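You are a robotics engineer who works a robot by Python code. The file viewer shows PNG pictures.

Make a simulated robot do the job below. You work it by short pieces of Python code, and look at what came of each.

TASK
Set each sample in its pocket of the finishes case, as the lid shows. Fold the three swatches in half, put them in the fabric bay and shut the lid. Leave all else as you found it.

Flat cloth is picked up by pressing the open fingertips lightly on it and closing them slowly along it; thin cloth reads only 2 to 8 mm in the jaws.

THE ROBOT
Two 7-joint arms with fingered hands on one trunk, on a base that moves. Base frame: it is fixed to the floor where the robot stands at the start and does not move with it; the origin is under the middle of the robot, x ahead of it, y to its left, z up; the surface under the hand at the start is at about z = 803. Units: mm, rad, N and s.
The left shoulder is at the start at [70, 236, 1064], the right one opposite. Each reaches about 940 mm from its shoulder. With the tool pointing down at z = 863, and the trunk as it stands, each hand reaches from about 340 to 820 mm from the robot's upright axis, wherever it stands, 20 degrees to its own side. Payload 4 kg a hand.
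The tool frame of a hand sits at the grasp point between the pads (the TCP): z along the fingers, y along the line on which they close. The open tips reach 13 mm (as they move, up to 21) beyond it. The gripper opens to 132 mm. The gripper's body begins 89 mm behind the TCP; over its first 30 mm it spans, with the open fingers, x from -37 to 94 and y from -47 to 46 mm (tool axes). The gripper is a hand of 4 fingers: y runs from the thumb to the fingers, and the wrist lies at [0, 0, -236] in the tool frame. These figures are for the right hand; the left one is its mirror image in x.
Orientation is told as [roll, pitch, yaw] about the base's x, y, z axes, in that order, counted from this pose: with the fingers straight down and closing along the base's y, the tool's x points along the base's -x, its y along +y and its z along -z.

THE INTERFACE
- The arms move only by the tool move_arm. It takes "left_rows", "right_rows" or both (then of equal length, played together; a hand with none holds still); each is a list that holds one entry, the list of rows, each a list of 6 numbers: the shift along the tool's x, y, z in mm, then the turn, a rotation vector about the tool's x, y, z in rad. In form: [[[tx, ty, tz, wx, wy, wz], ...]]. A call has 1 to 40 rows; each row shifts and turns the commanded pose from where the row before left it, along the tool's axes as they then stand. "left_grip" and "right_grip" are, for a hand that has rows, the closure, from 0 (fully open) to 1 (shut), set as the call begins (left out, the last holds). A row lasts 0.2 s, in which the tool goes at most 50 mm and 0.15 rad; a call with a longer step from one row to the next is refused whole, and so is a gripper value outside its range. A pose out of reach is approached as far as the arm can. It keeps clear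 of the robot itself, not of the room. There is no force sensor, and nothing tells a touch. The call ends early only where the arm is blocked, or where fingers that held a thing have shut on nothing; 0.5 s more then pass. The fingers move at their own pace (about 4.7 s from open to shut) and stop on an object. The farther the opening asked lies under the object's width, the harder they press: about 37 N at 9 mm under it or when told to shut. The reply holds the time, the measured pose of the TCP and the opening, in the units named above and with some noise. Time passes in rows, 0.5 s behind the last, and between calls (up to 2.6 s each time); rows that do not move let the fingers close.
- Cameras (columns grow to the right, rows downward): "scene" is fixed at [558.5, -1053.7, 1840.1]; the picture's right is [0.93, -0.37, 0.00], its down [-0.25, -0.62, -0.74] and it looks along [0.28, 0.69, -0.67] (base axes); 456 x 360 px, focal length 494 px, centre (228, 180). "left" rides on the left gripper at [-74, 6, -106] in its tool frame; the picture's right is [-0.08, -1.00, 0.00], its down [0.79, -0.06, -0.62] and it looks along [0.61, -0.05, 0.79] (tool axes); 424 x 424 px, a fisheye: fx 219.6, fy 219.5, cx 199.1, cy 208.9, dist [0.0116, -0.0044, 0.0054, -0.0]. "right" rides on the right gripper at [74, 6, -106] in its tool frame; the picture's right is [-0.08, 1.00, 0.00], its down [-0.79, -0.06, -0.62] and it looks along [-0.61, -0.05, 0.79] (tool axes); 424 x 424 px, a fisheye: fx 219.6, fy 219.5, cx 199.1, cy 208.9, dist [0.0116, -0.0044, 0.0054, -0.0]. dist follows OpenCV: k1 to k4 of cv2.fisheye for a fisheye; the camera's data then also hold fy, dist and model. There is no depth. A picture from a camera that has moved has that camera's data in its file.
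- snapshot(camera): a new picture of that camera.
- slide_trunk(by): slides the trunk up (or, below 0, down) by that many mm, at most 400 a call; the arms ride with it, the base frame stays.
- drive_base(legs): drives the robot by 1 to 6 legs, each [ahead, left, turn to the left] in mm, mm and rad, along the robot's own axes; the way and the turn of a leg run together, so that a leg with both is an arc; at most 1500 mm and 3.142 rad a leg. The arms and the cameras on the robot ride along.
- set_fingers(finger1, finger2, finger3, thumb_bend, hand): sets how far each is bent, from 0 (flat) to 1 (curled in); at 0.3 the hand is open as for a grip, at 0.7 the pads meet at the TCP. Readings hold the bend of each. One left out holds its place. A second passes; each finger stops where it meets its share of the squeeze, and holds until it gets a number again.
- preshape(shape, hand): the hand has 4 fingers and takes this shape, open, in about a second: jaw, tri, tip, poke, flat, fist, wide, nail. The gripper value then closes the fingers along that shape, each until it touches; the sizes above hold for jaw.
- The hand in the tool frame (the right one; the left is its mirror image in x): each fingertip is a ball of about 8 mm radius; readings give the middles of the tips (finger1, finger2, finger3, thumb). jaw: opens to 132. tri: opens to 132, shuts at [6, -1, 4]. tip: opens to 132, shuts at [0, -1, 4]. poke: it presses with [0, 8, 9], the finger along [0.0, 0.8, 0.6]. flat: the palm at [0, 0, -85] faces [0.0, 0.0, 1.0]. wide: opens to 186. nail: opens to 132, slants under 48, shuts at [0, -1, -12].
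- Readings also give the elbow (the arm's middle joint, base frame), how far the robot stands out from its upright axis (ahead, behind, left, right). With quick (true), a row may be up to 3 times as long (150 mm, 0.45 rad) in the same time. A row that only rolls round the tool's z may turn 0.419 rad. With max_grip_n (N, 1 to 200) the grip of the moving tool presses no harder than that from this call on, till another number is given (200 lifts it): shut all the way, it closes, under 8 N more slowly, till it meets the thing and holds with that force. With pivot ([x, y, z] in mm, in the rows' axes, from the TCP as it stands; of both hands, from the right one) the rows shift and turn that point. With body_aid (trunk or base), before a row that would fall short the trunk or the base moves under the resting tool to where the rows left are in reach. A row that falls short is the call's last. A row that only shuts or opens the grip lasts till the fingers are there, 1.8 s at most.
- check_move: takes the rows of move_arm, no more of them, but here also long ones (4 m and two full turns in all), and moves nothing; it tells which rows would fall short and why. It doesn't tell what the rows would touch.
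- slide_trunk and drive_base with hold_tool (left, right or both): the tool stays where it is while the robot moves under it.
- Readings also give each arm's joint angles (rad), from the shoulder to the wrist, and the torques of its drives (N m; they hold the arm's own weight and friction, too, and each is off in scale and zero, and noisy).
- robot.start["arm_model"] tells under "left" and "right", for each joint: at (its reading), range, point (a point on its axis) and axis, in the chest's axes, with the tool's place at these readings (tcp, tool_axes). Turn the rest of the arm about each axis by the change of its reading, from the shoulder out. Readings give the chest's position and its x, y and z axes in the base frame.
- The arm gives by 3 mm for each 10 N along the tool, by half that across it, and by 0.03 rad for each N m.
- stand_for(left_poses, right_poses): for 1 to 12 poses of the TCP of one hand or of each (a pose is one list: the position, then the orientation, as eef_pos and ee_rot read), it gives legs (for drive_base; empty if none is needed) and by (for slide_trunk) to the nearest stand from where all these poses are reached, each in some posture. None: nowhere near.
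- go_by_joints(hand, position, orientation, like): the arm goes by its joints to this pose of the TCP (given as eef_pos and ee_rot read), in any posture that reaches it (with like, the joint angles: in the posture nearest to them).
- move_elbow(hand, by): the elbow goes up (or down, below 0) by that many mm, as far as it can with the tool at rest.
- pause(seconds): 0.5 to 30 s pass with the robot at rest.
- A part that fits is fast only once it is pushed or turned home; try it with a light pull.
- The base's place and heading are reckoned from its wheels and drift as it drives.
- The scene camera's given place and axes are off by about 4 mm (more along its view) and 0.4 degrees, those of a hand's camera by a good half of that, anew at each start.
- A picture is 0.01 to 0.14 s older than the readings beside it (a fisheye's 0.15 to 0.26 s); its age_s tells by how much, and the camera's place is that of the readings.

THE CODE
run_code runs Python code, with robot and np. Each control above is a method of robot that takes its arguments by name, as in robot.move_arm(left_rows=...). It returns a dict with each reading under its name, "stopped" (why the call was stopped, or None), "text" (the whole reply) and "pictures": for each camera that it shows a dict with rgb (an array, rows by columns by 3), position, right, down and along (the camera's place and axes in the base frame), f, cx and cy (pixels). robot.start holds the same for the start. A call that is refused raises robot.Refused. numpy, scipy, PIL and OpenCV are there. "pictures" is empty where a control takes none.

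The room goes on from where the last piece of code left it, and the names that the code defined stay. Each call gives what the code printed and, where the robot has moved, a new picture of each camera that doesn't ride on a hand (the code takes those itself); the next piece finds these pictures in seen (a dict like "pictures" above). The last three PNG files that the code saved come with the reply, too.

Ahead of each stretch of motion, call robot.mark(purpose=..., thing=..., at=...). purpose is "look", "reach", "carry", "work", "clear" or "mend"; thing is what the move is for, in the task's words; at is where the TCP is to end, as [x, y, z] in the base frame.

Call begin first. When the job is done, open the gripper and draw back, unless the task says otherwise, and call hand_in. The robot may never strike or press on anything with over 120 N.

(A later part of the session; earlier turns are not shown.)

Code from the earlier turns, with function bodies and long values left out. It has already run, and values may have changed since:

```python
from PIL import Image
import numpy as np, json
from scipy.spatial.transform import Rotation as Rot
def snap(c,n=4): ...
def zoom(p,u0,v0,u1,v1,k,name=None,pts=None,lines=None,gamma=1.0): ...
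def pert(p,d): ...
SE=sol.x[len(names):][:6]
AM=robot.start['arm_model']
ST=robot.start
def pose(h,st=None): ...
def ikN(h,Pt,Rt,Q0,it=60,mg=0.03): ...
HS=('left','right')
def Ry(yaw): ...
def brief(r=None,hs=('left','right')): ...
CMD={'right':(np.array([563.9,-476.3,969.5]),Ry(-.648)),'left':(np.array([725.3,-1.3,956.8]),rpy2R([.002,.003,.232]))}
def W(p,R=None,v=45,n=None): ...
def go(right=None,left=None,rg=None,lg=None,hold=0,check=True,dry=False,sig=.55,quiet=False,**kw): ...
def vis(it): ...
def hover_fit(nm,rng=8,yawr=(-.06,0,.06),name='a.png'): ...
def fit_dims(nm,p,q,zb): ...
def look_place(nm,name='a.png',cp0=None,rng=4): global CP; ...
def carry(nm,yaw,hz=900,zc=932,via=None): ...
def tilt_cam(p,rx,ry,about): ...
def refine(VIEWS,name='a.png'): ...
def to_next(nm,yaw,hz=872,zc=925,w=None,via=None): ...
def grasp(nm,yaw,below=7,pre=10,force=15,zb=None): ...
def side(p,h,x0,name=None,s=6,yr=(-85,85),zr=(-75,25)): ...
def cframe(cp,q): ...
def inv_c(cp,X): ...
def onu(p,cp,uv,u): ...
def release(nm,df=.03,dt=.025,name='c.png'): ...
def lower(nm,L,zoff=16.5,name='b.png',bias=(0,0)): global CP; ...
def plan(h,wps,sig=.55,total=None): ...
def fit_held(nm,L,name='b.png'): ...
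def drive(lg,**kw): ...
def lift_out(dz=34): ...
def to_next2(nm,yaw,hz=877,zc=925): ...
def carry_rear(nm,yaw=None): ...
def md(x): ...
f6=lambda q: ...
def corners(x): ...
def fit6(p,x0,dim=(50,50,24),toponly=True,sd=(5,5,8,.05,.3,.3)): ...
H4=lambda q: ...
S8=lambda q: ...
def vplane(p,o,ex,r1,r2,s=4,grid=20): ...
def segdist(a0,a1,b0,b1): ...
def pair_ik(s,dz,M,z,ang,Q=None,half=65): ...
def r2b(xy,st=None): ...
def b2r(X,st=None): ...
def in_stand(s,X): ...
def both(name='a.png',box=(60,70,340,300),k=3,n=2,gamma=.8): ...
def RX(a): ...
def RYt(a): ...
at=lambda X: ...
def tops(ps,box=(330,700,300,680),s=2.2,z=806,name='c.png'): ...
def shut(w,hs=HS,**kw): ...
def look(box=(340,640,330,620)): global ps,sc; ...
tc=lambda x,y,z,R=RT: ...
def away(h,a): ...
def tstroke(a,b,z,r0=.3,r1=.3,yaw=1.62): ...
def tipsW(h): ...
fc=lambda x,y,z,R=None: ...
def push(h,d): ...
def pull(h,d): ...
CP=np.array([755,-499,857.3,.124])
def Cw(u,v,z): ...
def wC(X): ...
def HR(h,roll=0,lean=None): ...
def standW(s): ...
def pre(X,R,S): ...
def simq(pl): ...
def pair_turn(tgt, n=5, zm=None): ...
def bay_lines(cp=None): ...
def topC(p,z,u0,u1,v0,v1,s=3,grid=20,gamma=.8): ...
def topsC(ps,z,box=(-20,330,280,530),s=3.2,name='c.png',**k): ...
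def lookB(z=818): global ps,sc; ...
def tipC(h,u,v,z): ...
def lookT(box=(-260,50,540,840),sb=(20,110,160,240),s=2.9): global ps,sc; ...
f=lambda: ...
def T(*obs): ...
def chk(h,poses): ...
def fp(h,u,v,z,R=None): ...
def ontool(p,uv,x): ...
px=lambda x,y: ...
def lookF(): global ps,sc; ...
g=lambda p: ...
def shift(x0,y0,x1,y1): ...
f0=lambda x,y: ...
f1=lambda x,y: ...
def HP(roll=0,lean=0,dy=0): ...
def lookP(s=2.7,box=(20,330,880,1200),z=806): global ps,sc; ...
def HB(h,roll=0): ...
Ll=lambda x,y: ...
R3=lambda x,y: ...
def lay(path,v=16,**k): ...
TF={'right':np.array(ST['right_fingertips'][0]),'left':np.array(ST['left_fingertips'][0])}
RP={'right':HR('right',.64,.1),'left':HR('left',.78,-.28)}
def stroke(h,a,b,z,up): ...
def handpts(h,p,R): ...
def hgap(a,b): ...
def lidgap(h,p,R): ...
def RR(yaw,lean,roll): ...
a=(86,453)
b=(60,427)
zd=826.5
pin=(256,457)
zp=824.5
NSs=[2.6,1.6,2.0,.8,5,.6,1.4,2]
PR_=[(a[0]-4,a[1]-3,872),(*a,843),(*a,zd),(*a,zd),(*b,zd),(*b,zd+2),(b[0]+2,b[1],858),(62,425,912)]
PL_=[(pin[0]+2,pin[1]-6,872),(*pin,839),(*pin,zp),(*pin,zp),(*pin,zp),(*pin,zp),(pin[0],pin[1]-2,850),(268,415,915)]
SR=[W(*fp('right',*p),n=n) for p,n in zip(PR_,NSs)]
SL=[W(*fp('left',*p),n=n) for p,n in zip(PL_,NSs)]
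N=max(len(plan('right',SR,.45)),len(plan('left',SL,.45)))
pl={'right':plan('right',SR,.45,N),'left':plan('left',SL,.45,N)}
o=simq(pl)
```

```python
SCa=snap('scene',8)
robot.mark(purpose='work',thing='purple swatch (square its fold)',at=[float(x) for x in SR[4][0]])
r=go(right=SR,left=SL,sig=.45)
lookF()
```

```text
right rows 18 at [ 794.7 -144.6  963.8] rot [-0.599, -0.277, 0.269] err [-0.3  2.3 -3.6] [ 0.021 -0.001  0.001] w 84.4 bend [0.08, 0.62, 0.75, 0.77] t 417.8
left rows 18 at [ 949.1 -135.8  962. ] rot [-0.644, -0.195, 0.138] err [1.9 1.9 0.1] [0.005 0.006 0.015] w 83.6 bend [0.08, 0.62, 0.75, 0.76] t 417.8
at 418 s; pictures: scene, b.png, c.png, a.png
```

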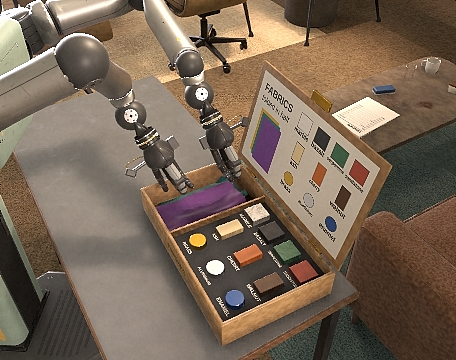

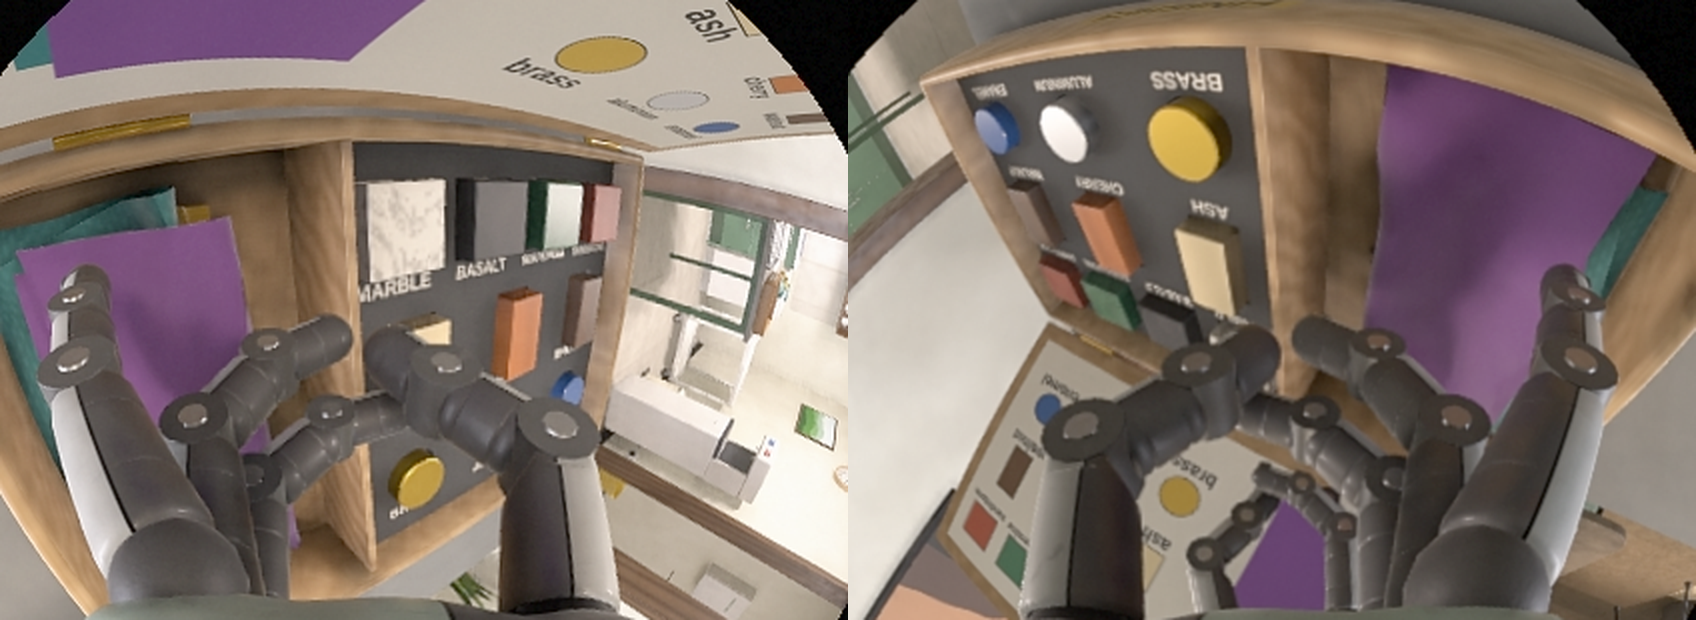

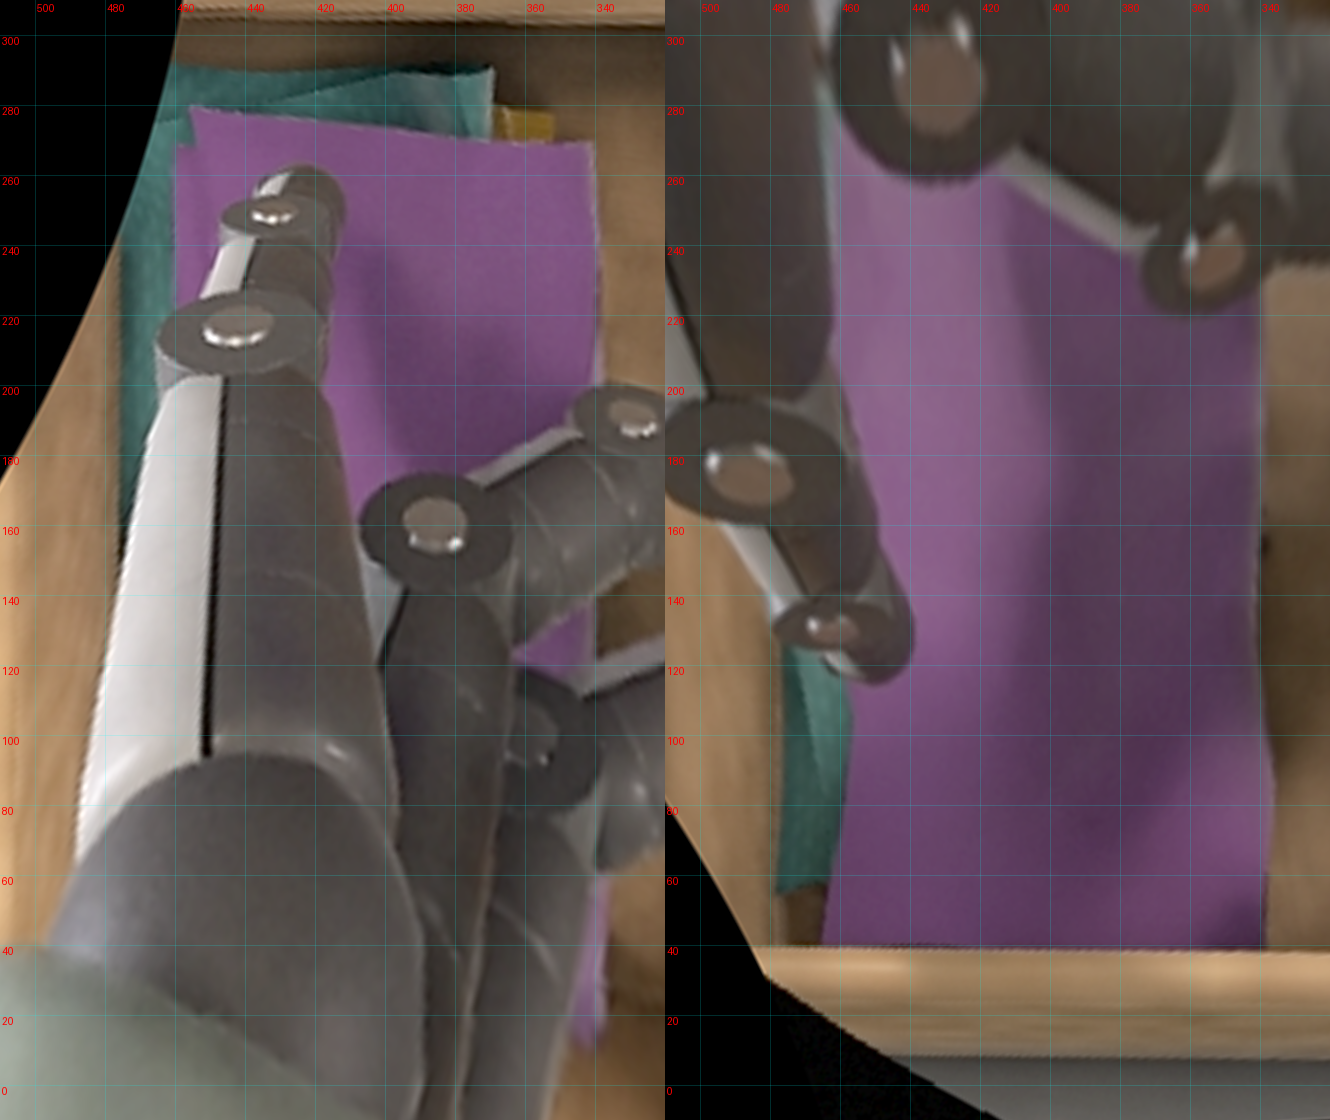

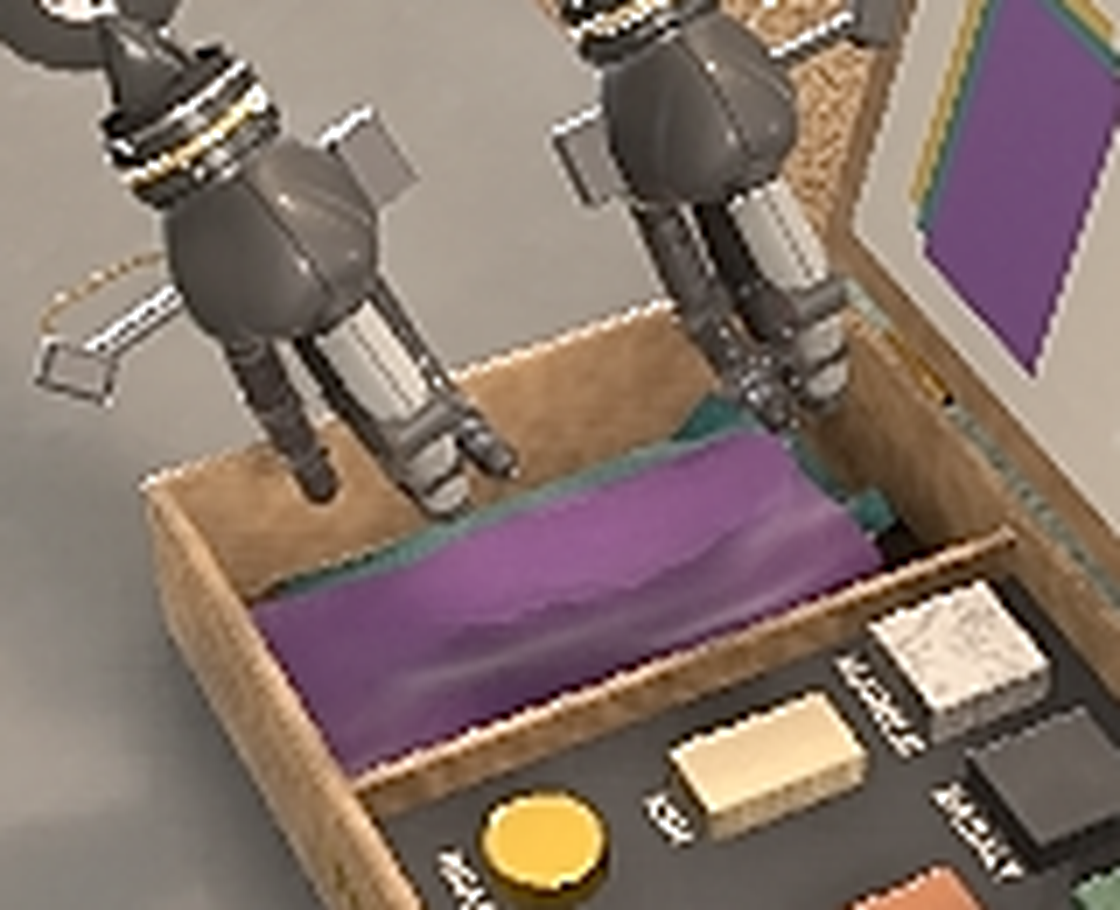

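```python
ps=[snap(h,10) for h in HS]
zoom(ps[1],330,60,424,220,8,'b.png',gamma=.55)
Image.fromarray(np.concatenate([np.array(topC(ps[1],818,20,170,400,500,6,gamma=.55)),np.array(topC(ps[0],818,160,310,400,500,6,gamma=.55))],1)).save('c.png')
sc=snap('scene',16); zoom(sc,140,160,260,240,11,'a.png',gamma=.7)
print([np.round(wC(p['position'])) for p in ps])
```

```text
[array([ 293.,  406., 1057.]), array([ -19.,  397., 1025.])]
at 418 s; pictures: b.png, c.png, a.png
```

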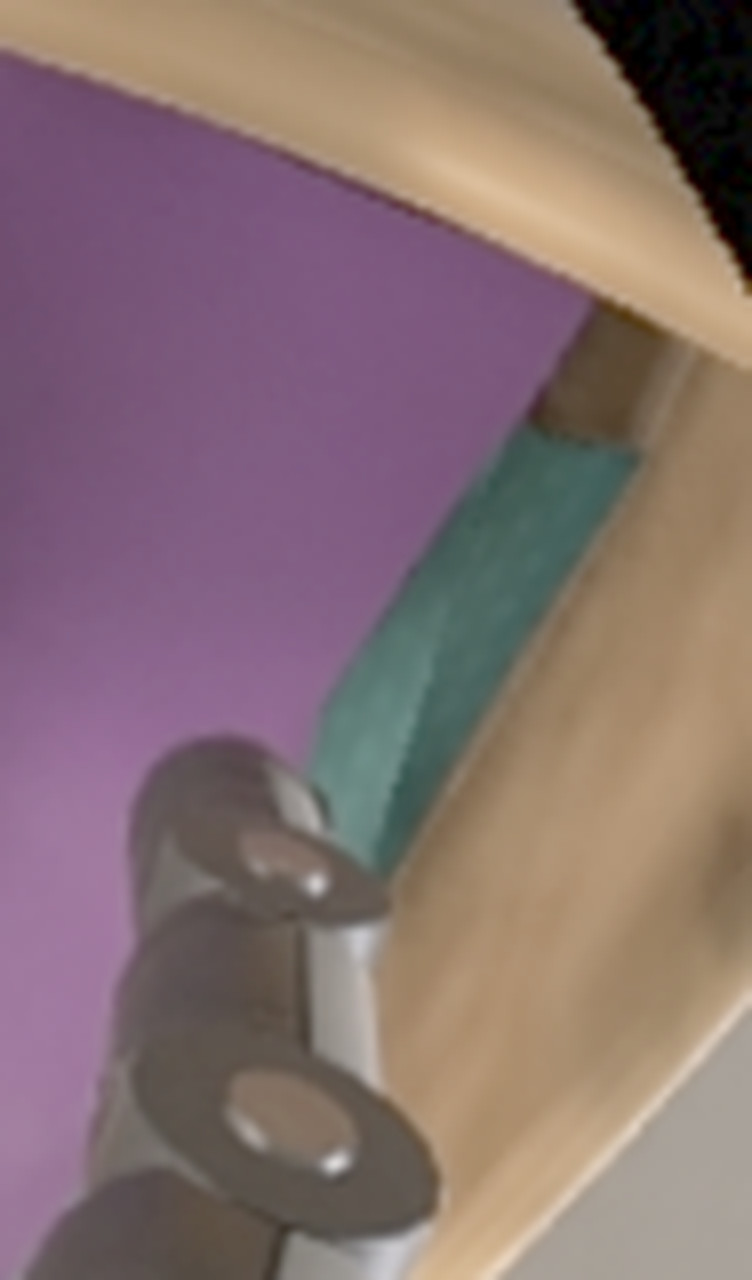

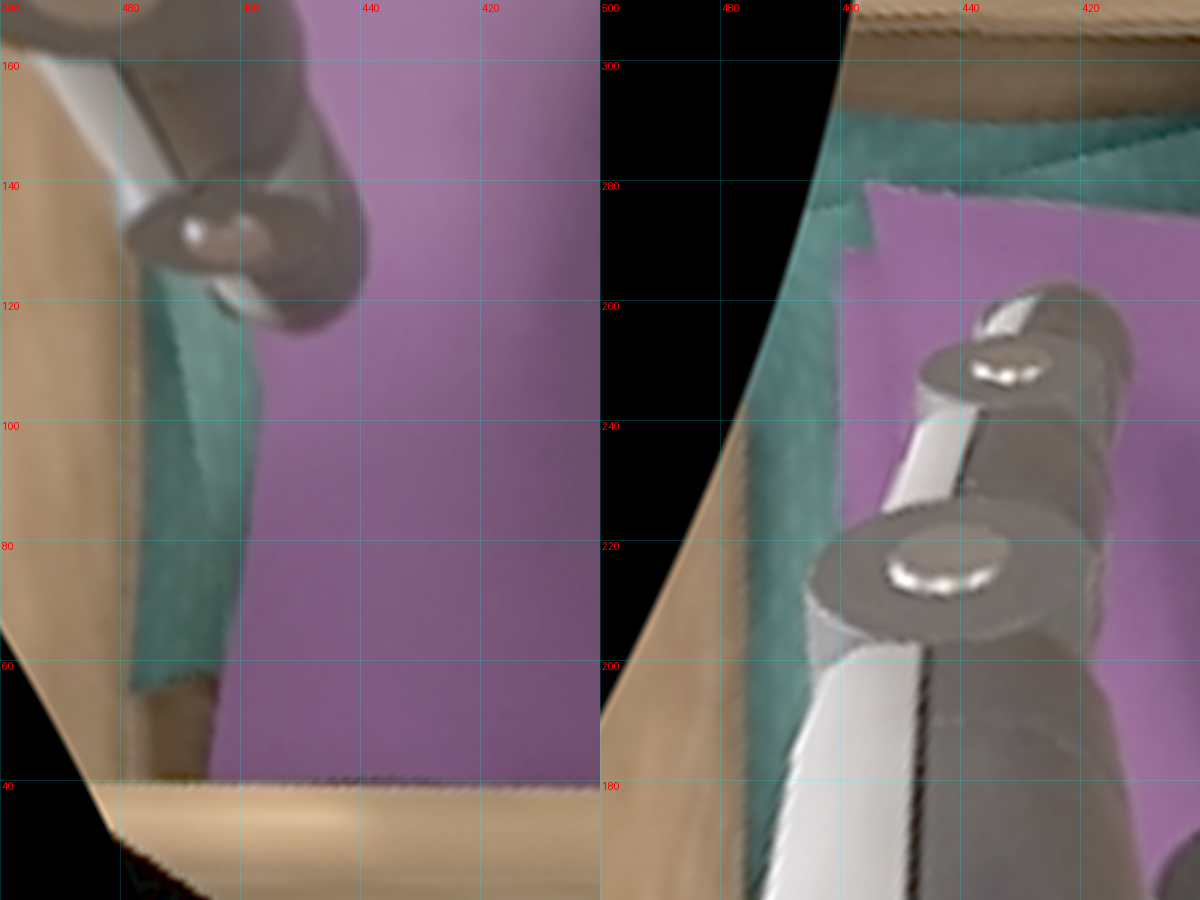

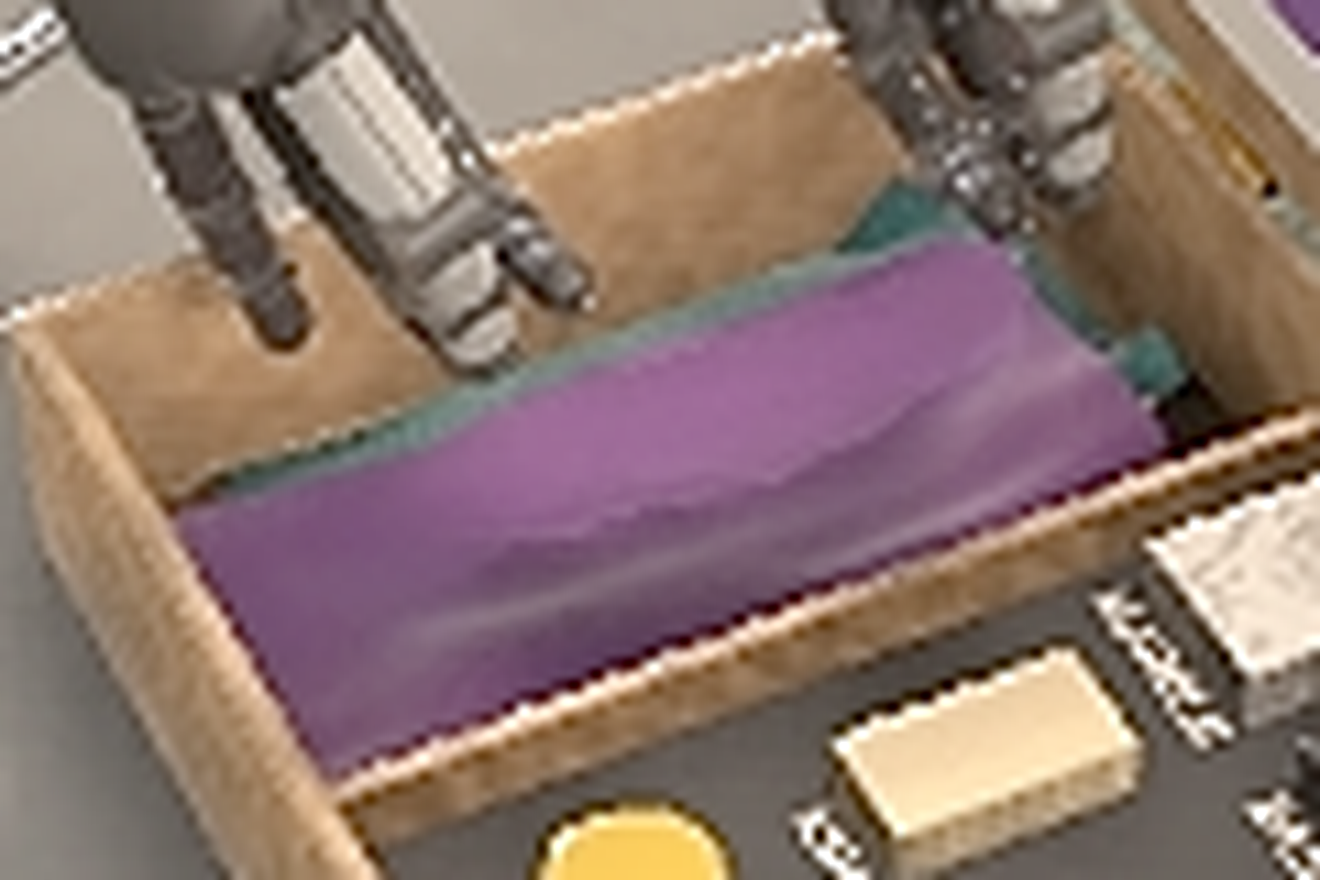

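```python
RP['right']=RR(.25,.02,.6)
w=[W(*fp('right',44,432,893),n=3)]
print(hgap(CMD['left'],w[0][:2]))
robot.mark(purpose='reach',thing='teal and purple swatches (near corners)',at=[float(x) for x in w[0][0]])
r=go(right=w)
ps=[snap(h,10) for h in HS]
zoom(ps[1],250,20,424,220,6,'b.png',gamma=.55)
topC(ps[1],820,0,150,320,500,6,gamma=.55).save('c.png')
print([np.round(wC(p['position'])) for p in ps])
```

```text
36.72294699456084
right rows 5 at [ 799.1 -131.4  938.7] rot [-0.583, 0.012, 0.374] err [ 0.6  2.6 -3.1] [ 0.019 -0.001 -0.   ] w 84.4 bend [0.08, 0.62, 0.75, 0.77] t 419.2
[array([ 293.,  406., 1057.]), array([   3.,  403., 1025.])]
at 419 s; pictures: scene, b.png, c.png
```

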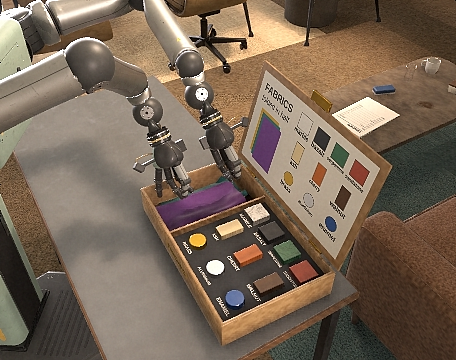

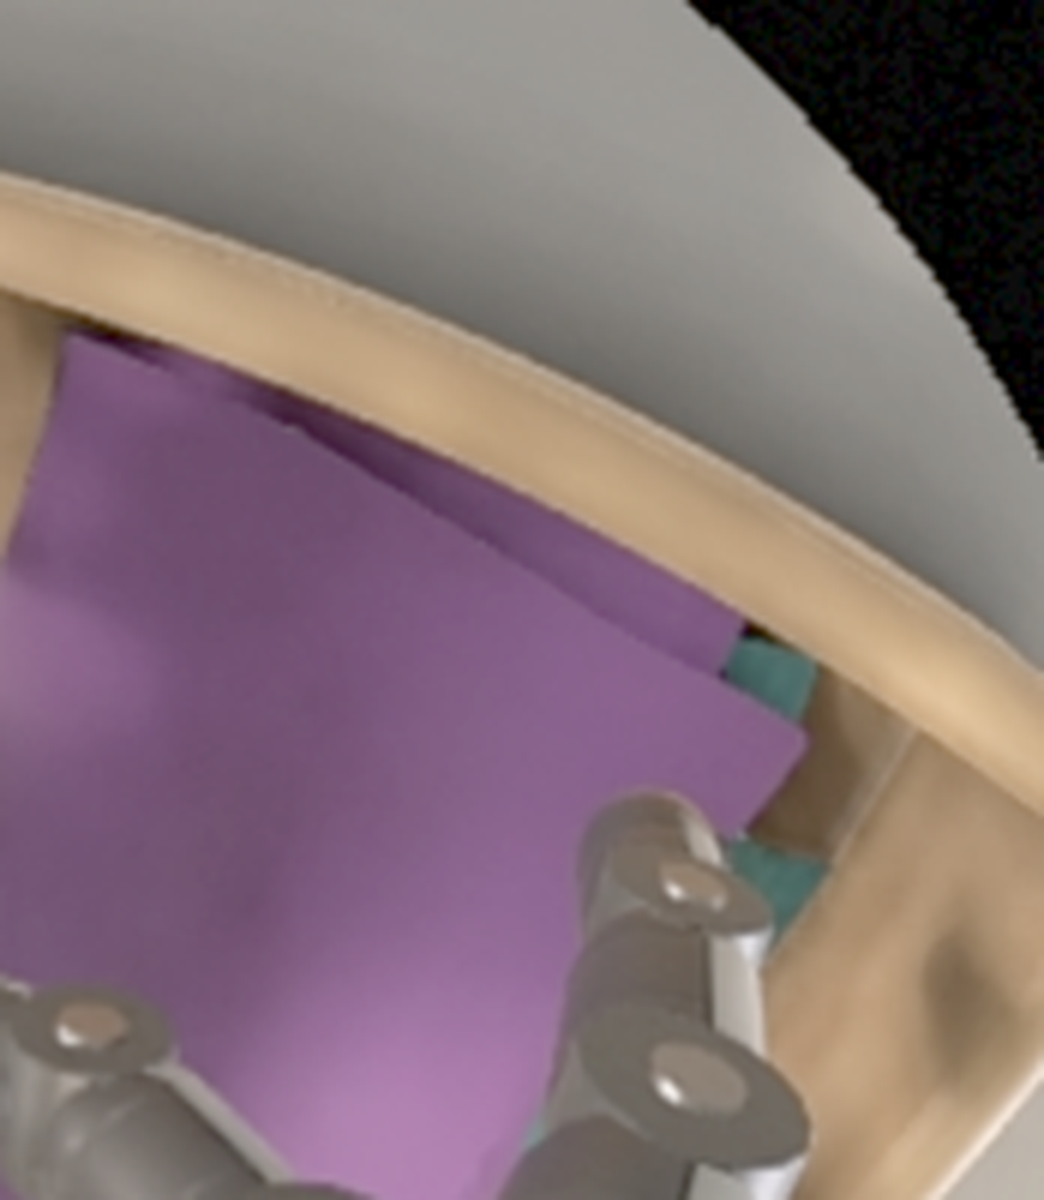

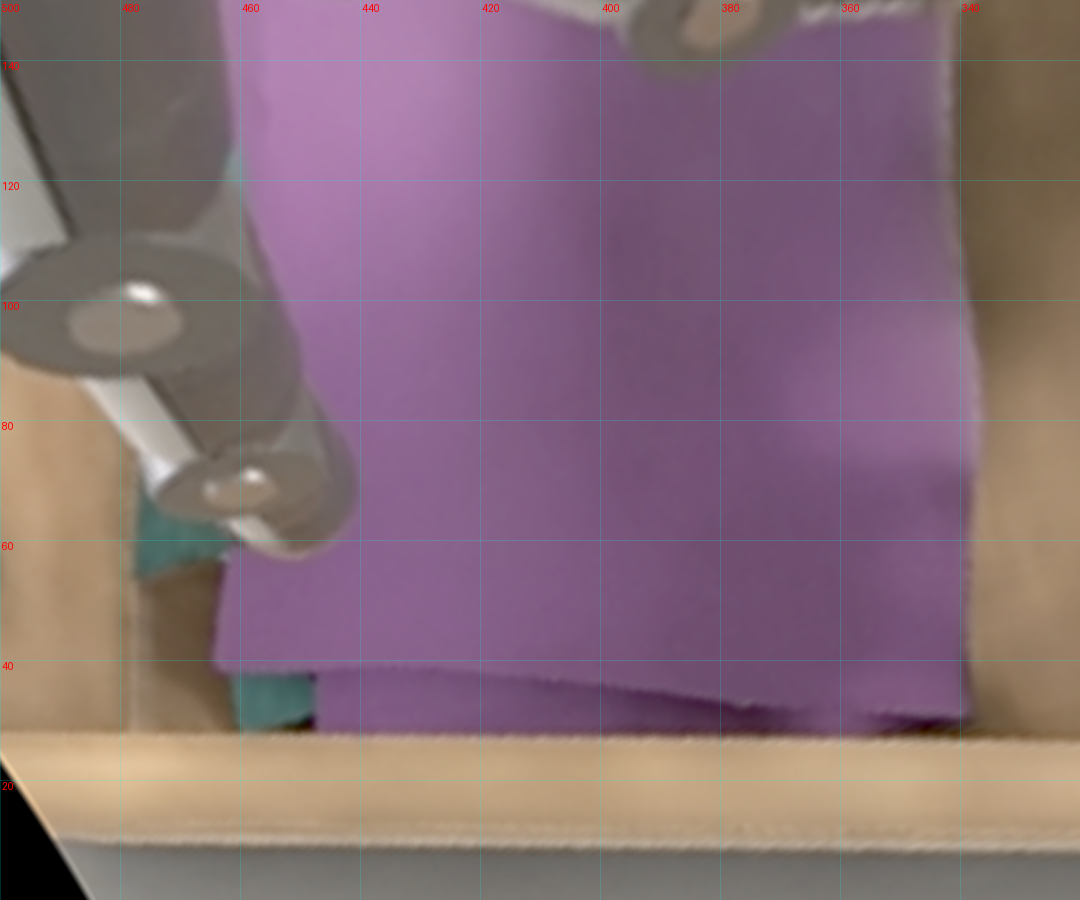

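```python
a=(36.5,440); b=(51,456); z=823.2
P_=[(38,437,860),(*a,838),(*a,z),(*a,z),(*b,z),(*b,z+2),(b[0],b[1]-4,852),(58,428,905)]
SR=[W(*fp('right',*p),n=n) for p,n in zip(P_,[1.5,1.3,2,.7,3.6,.7,1.4,2])]
robot.mark(purpose='work',thing='teal and purple swatches (square the near corners)',at=[float(x) for x in SR[4][0]])
r=go(right=SR,sig=.45)
ps=[snap(h,10) for h in HS]
Image.fromarray(np.concatenate([np.array(zoom(p,0,20,424,330,2,gamma=.7)) for p in ps],1)).save('b.png')
Image.fromarray(np.concatenate([np.array(topC(ps[1],820,0,150,330,500,5,gamma=.55)),np.array(topC(ps[0],820,160,310,330,500,5,gamma=.55))],1)).save('c.png')
sc=snap('scene',12); zoom(sc,140,160,260,240,10,'a.png',gamma=.7)
```

```text
right rows 15 at [ 813.  -133.9  951. ] rot [-0.583, 0.011, 0.375] err [ 0.1  2.3 -2.8] [ 0.019 -0.002  0.001] w 83.6 bend [0.08, 0.62, 0.75, 0.77] t 422.6
at 423 s; pictures: scene, b.png, c.png, a.png
```

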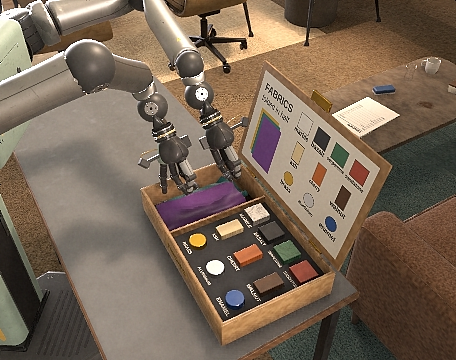

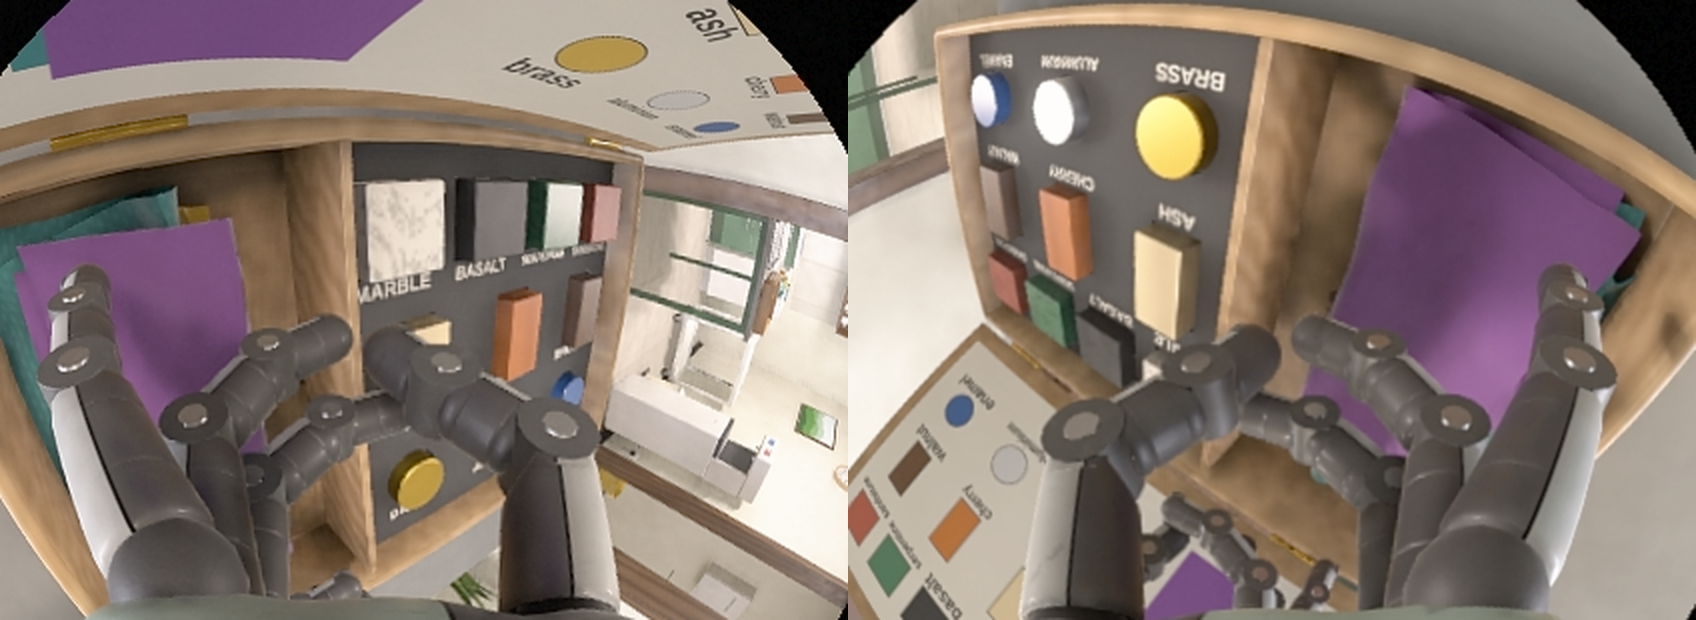

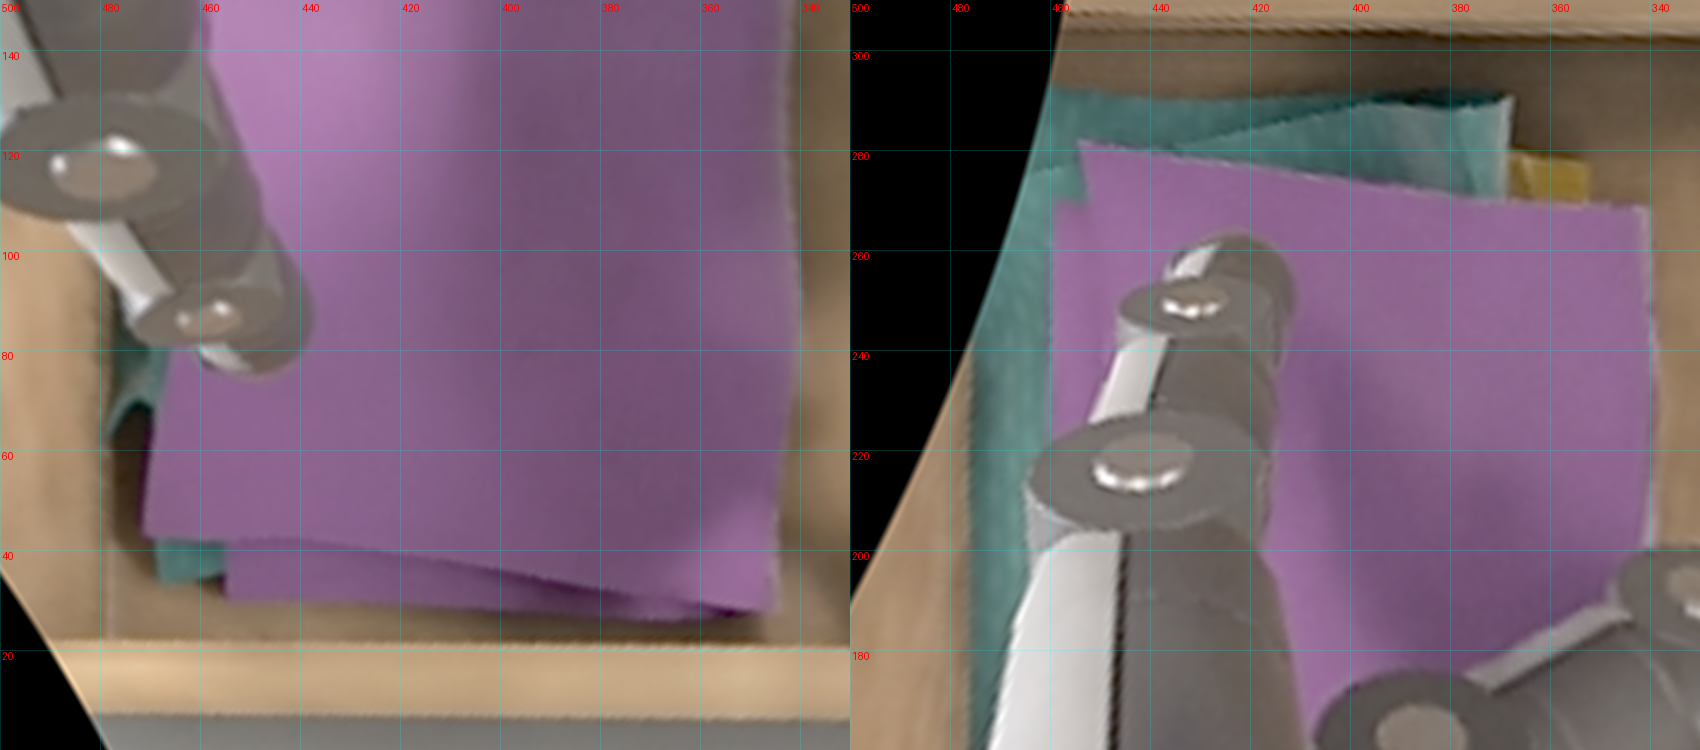

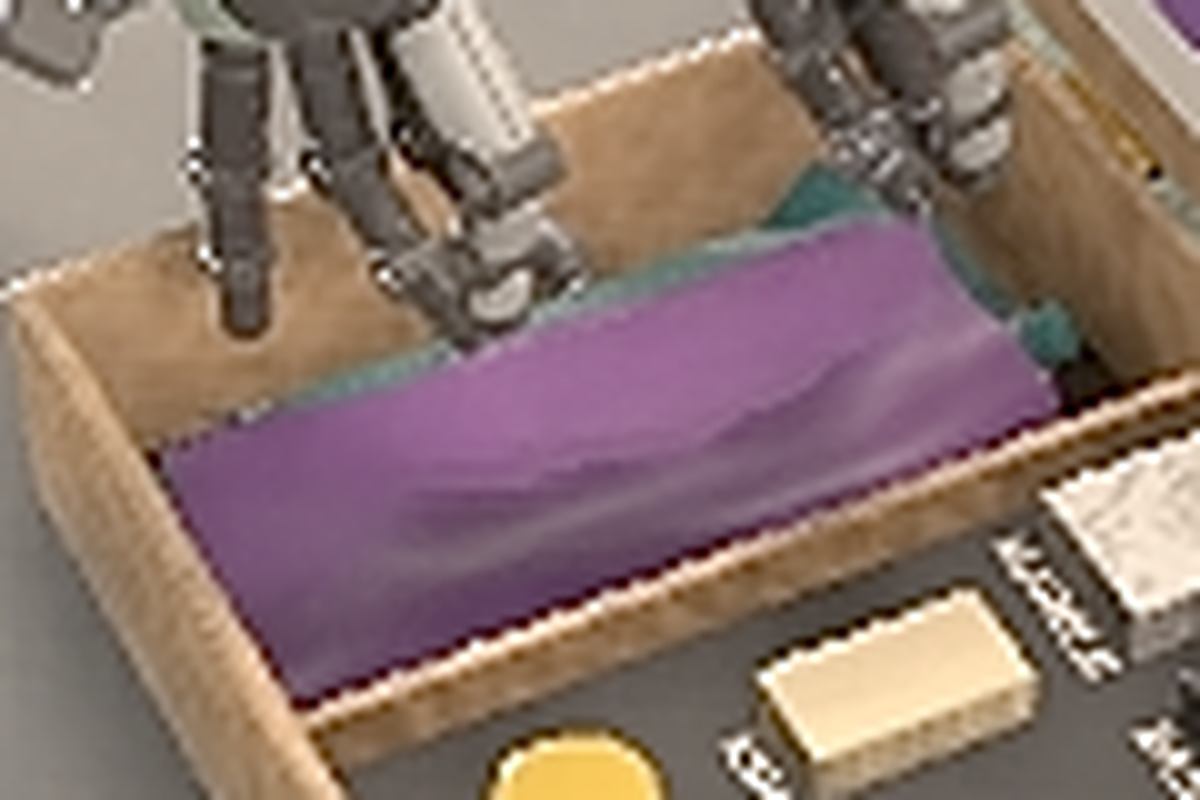

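```python
sc=snap('scene',24)
zoom(sc,296,78,356,128,18,'a.png',gamma=.85)
scp=pert(sc,SE)
def lidpt(s,v,ang=np.radians(105.7),n=0,H=(317,895)):
    # s along the lid from the hinge, n outward from the inner face; ang 0 = shut
    return Cw(H[0]-s*np.cos(ang)+n*np.sin(ang),v,H[1]+s*np.sin(ang)+n*np.cos(ang))
L=[[lidpt(0,-7),lidpt(302,-7),lidpt(302,486),lidpt(0,486),lidpt(0,-7)],[lidpt(302,203),lidpt(327,203),lidpt(327,273),lidpt(302,273)]]
zoom(scp,220,50,410,300,5,'b.png',lines=L,gamma=.85)
brief()
```

```text
left [949.1, -136.0, 962.0] [-0.646, -0.197, 0.138] w 83.6 bend [0.08, 0.62, 0.75, 0.76] q [1.796, 0.569, -2.054, 1.716, -0.565, -0.126, -1.508]
right [813.0, -133.9, 951.0] [-0.583, 0.011, 0.375] w 83.6 bend [0.08, 0.62, 0.75, 0.77] q [1.983, -0.267, -2.168, 1.59, -1.363, 0.07, 0.949]
t 422.6 base [322.0, 97.5, -0.435] chest [330.1, 98.1, 1257.8]
at 423 s; pictures: a.png, b.png
```

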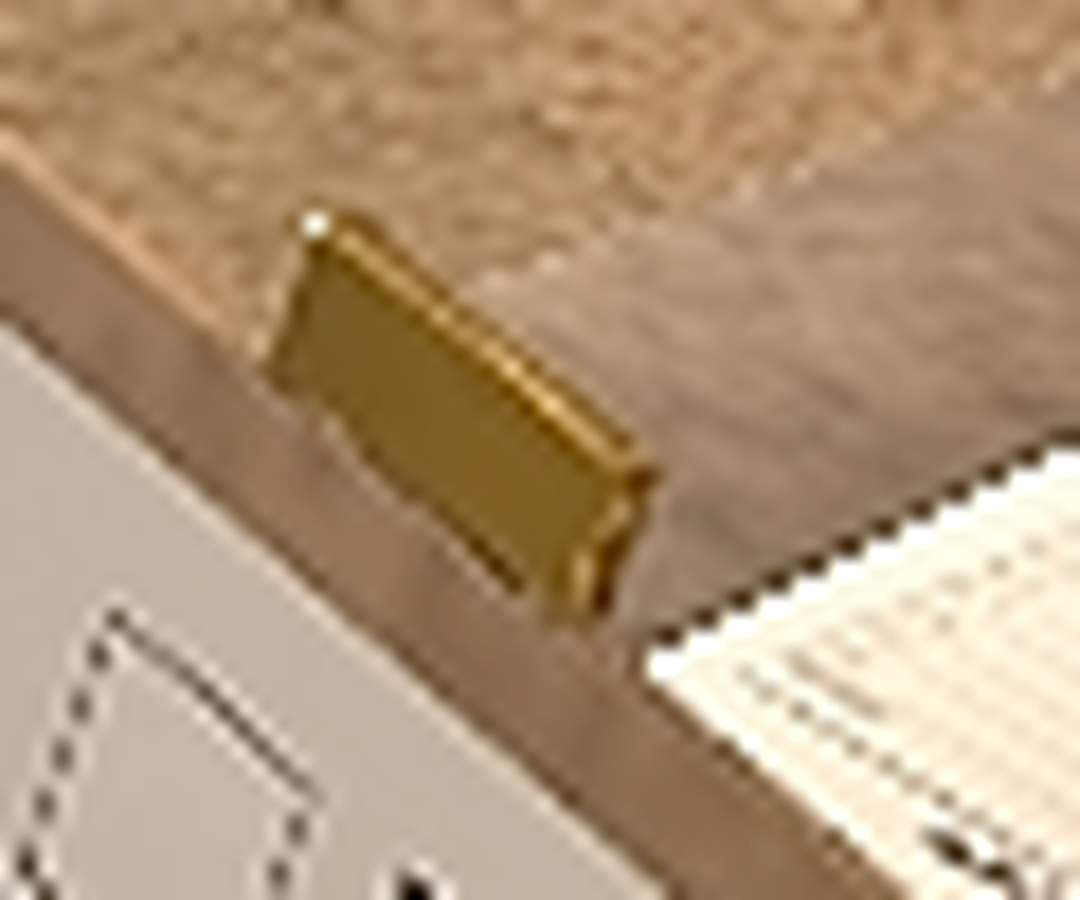

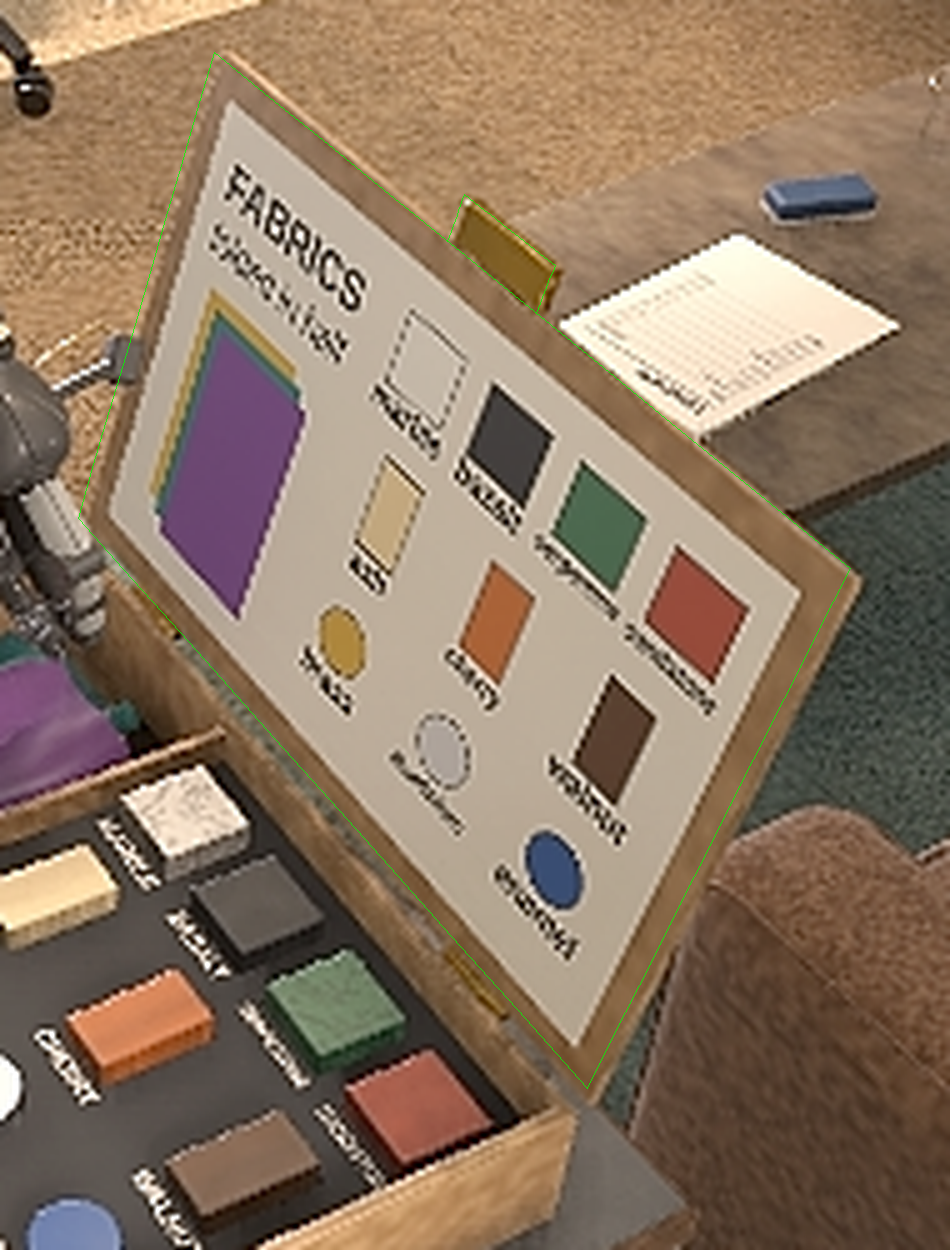

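```python
HG=np.array([317.,890.]); VT=238.5
RC=Rot.from_rotvec([0,0,CP[3]]).as_matrix()
def lidpose(ang,al,s,sgn=1,n=2.,psi=0.,v=None,zt=7.):
    # ang: lid angle (deg, 0 shut); al: rise of the wrist direction (deg); sgn 1: fingers outside, thumb inside
    a,b=np.radians(ang),np.radians(al)
    er=np.array([-np.cos(a),0,np.sin(a)]); en=np.array([np.sin(a),0,np.cos(a)])
    z=np.array([np.cos(b),0,-np.sin(b)]); y=sgn*np.array([np.sin(b),0,np.cos(b)]); R=np.stack([np.cross(y,z),y,z],1)
    R=RC@Rot.from_rotvec(en*psi).as_matrix()@R
    X=np.array([HG[0],VT if v is None else v,HG[1]])+s*er+n*en
    return Cw(*X)-R@[0,0,zt],R
def track(h,poses,S,dz,Q0):
    cp=np.array(ST['chest position'])+[0,0,dz]; A=np.array(ST['chest axes'],float).reshape(3,3)
    Q=np.array(Q0,float); rg=np.array(AM[h]['range']); worst=np.zeros(len(Q)); mg=np.full(len(Q),9.); Qs=[]
    for k,(p,R) in enumerate(poses):
        p,R=pre(p,R,S)
        Q,e=ikN(h,np.tile(A@(p-cp),(len(Q),1)),np.tile(A@R,(len(Q),1,1)),Q,it=50 if k==0 else 14)
        worst=np.maximum(worst,e); mg=np.minimum(mg,np.minimum(Q-rg[:,0],rg[:,1]-Q).min(1)); Qs.append(Q.copy())
    return worst,mg,np.array(Qs)
S0=np.array(ST['robot x, y, heading'])
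angs=np.linspace(105.7,0,9)
import time; t0=time.time()
for h in HS:
  q=np.array(ST[h+'_joint angles'])
  Q0=np.array([q+[0,d2,0,0,0,0,d7] for d7 in (-1.6,0,1.6) for d2 in (0,.5)])
  for st in ((-350,648,-.552),(-350,648,-.25),(-350,648,0),(-350,648,.25),(-345,480,-.2),(-345,480,0)):
    for dz in (0,150):
      for sgn in (1,-1):
        for a0,a1 in ((62,38),(72,35)):
          P=[lidpose(a,a1+(a0-a1)*a/105.7,312,sgn) for a in angs]
          w,mg,Qs=track(h,P,standW(st),dz,Q0)
          ok=np.where(w<1.5)[0]
          if len(ok):
            i=ok[np.argmax(mg[ok])]; print(h,st,dz,sgn,(a0,a1),'mg',round(mg[i],2),np.round(Qs[0,i],2),np.round(Qs[-1,i],2))
print(time.time()-t0)
```

```text
right (-350, 648, -0.25) 150 1 (62, 38) mg 0.17 [ 1.76  0.33 -1.85  0.74 -1.07  0.18  1.83] [ 0.96  1.23 -2.29  1.99  0.74 -0.46  1.16]
right (-350, 648, -0.25) 150 -1 (62, 38) mg 0.03 [ 1.85  0.32 -2.12  0.83 -0.91  0.34 -1.13] [ 1.13  1.16 -2.53  1.98  0.83 -0.49 -1.93]
right (-350, 648, 0) 150 1 (62, 38) mg 0.03 [ 1.88  0.82 -1.93  1.18 -1.07  0.07  1.97] [ 0.9   1.33 -2.54  2.    1.11 -0.46  1.18]
right (-350, 648, 0) 150 1 (72, 35) mg 0.03 [ 1.86  0.6  -2.    0.81 -1.23  0.29  1.83] [ 0.84  1.28 -2.53  1.95  1.23 -0.45  1.16]
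11.234922885894775
at 423 s; pictures: none, as the robot has not moved
```

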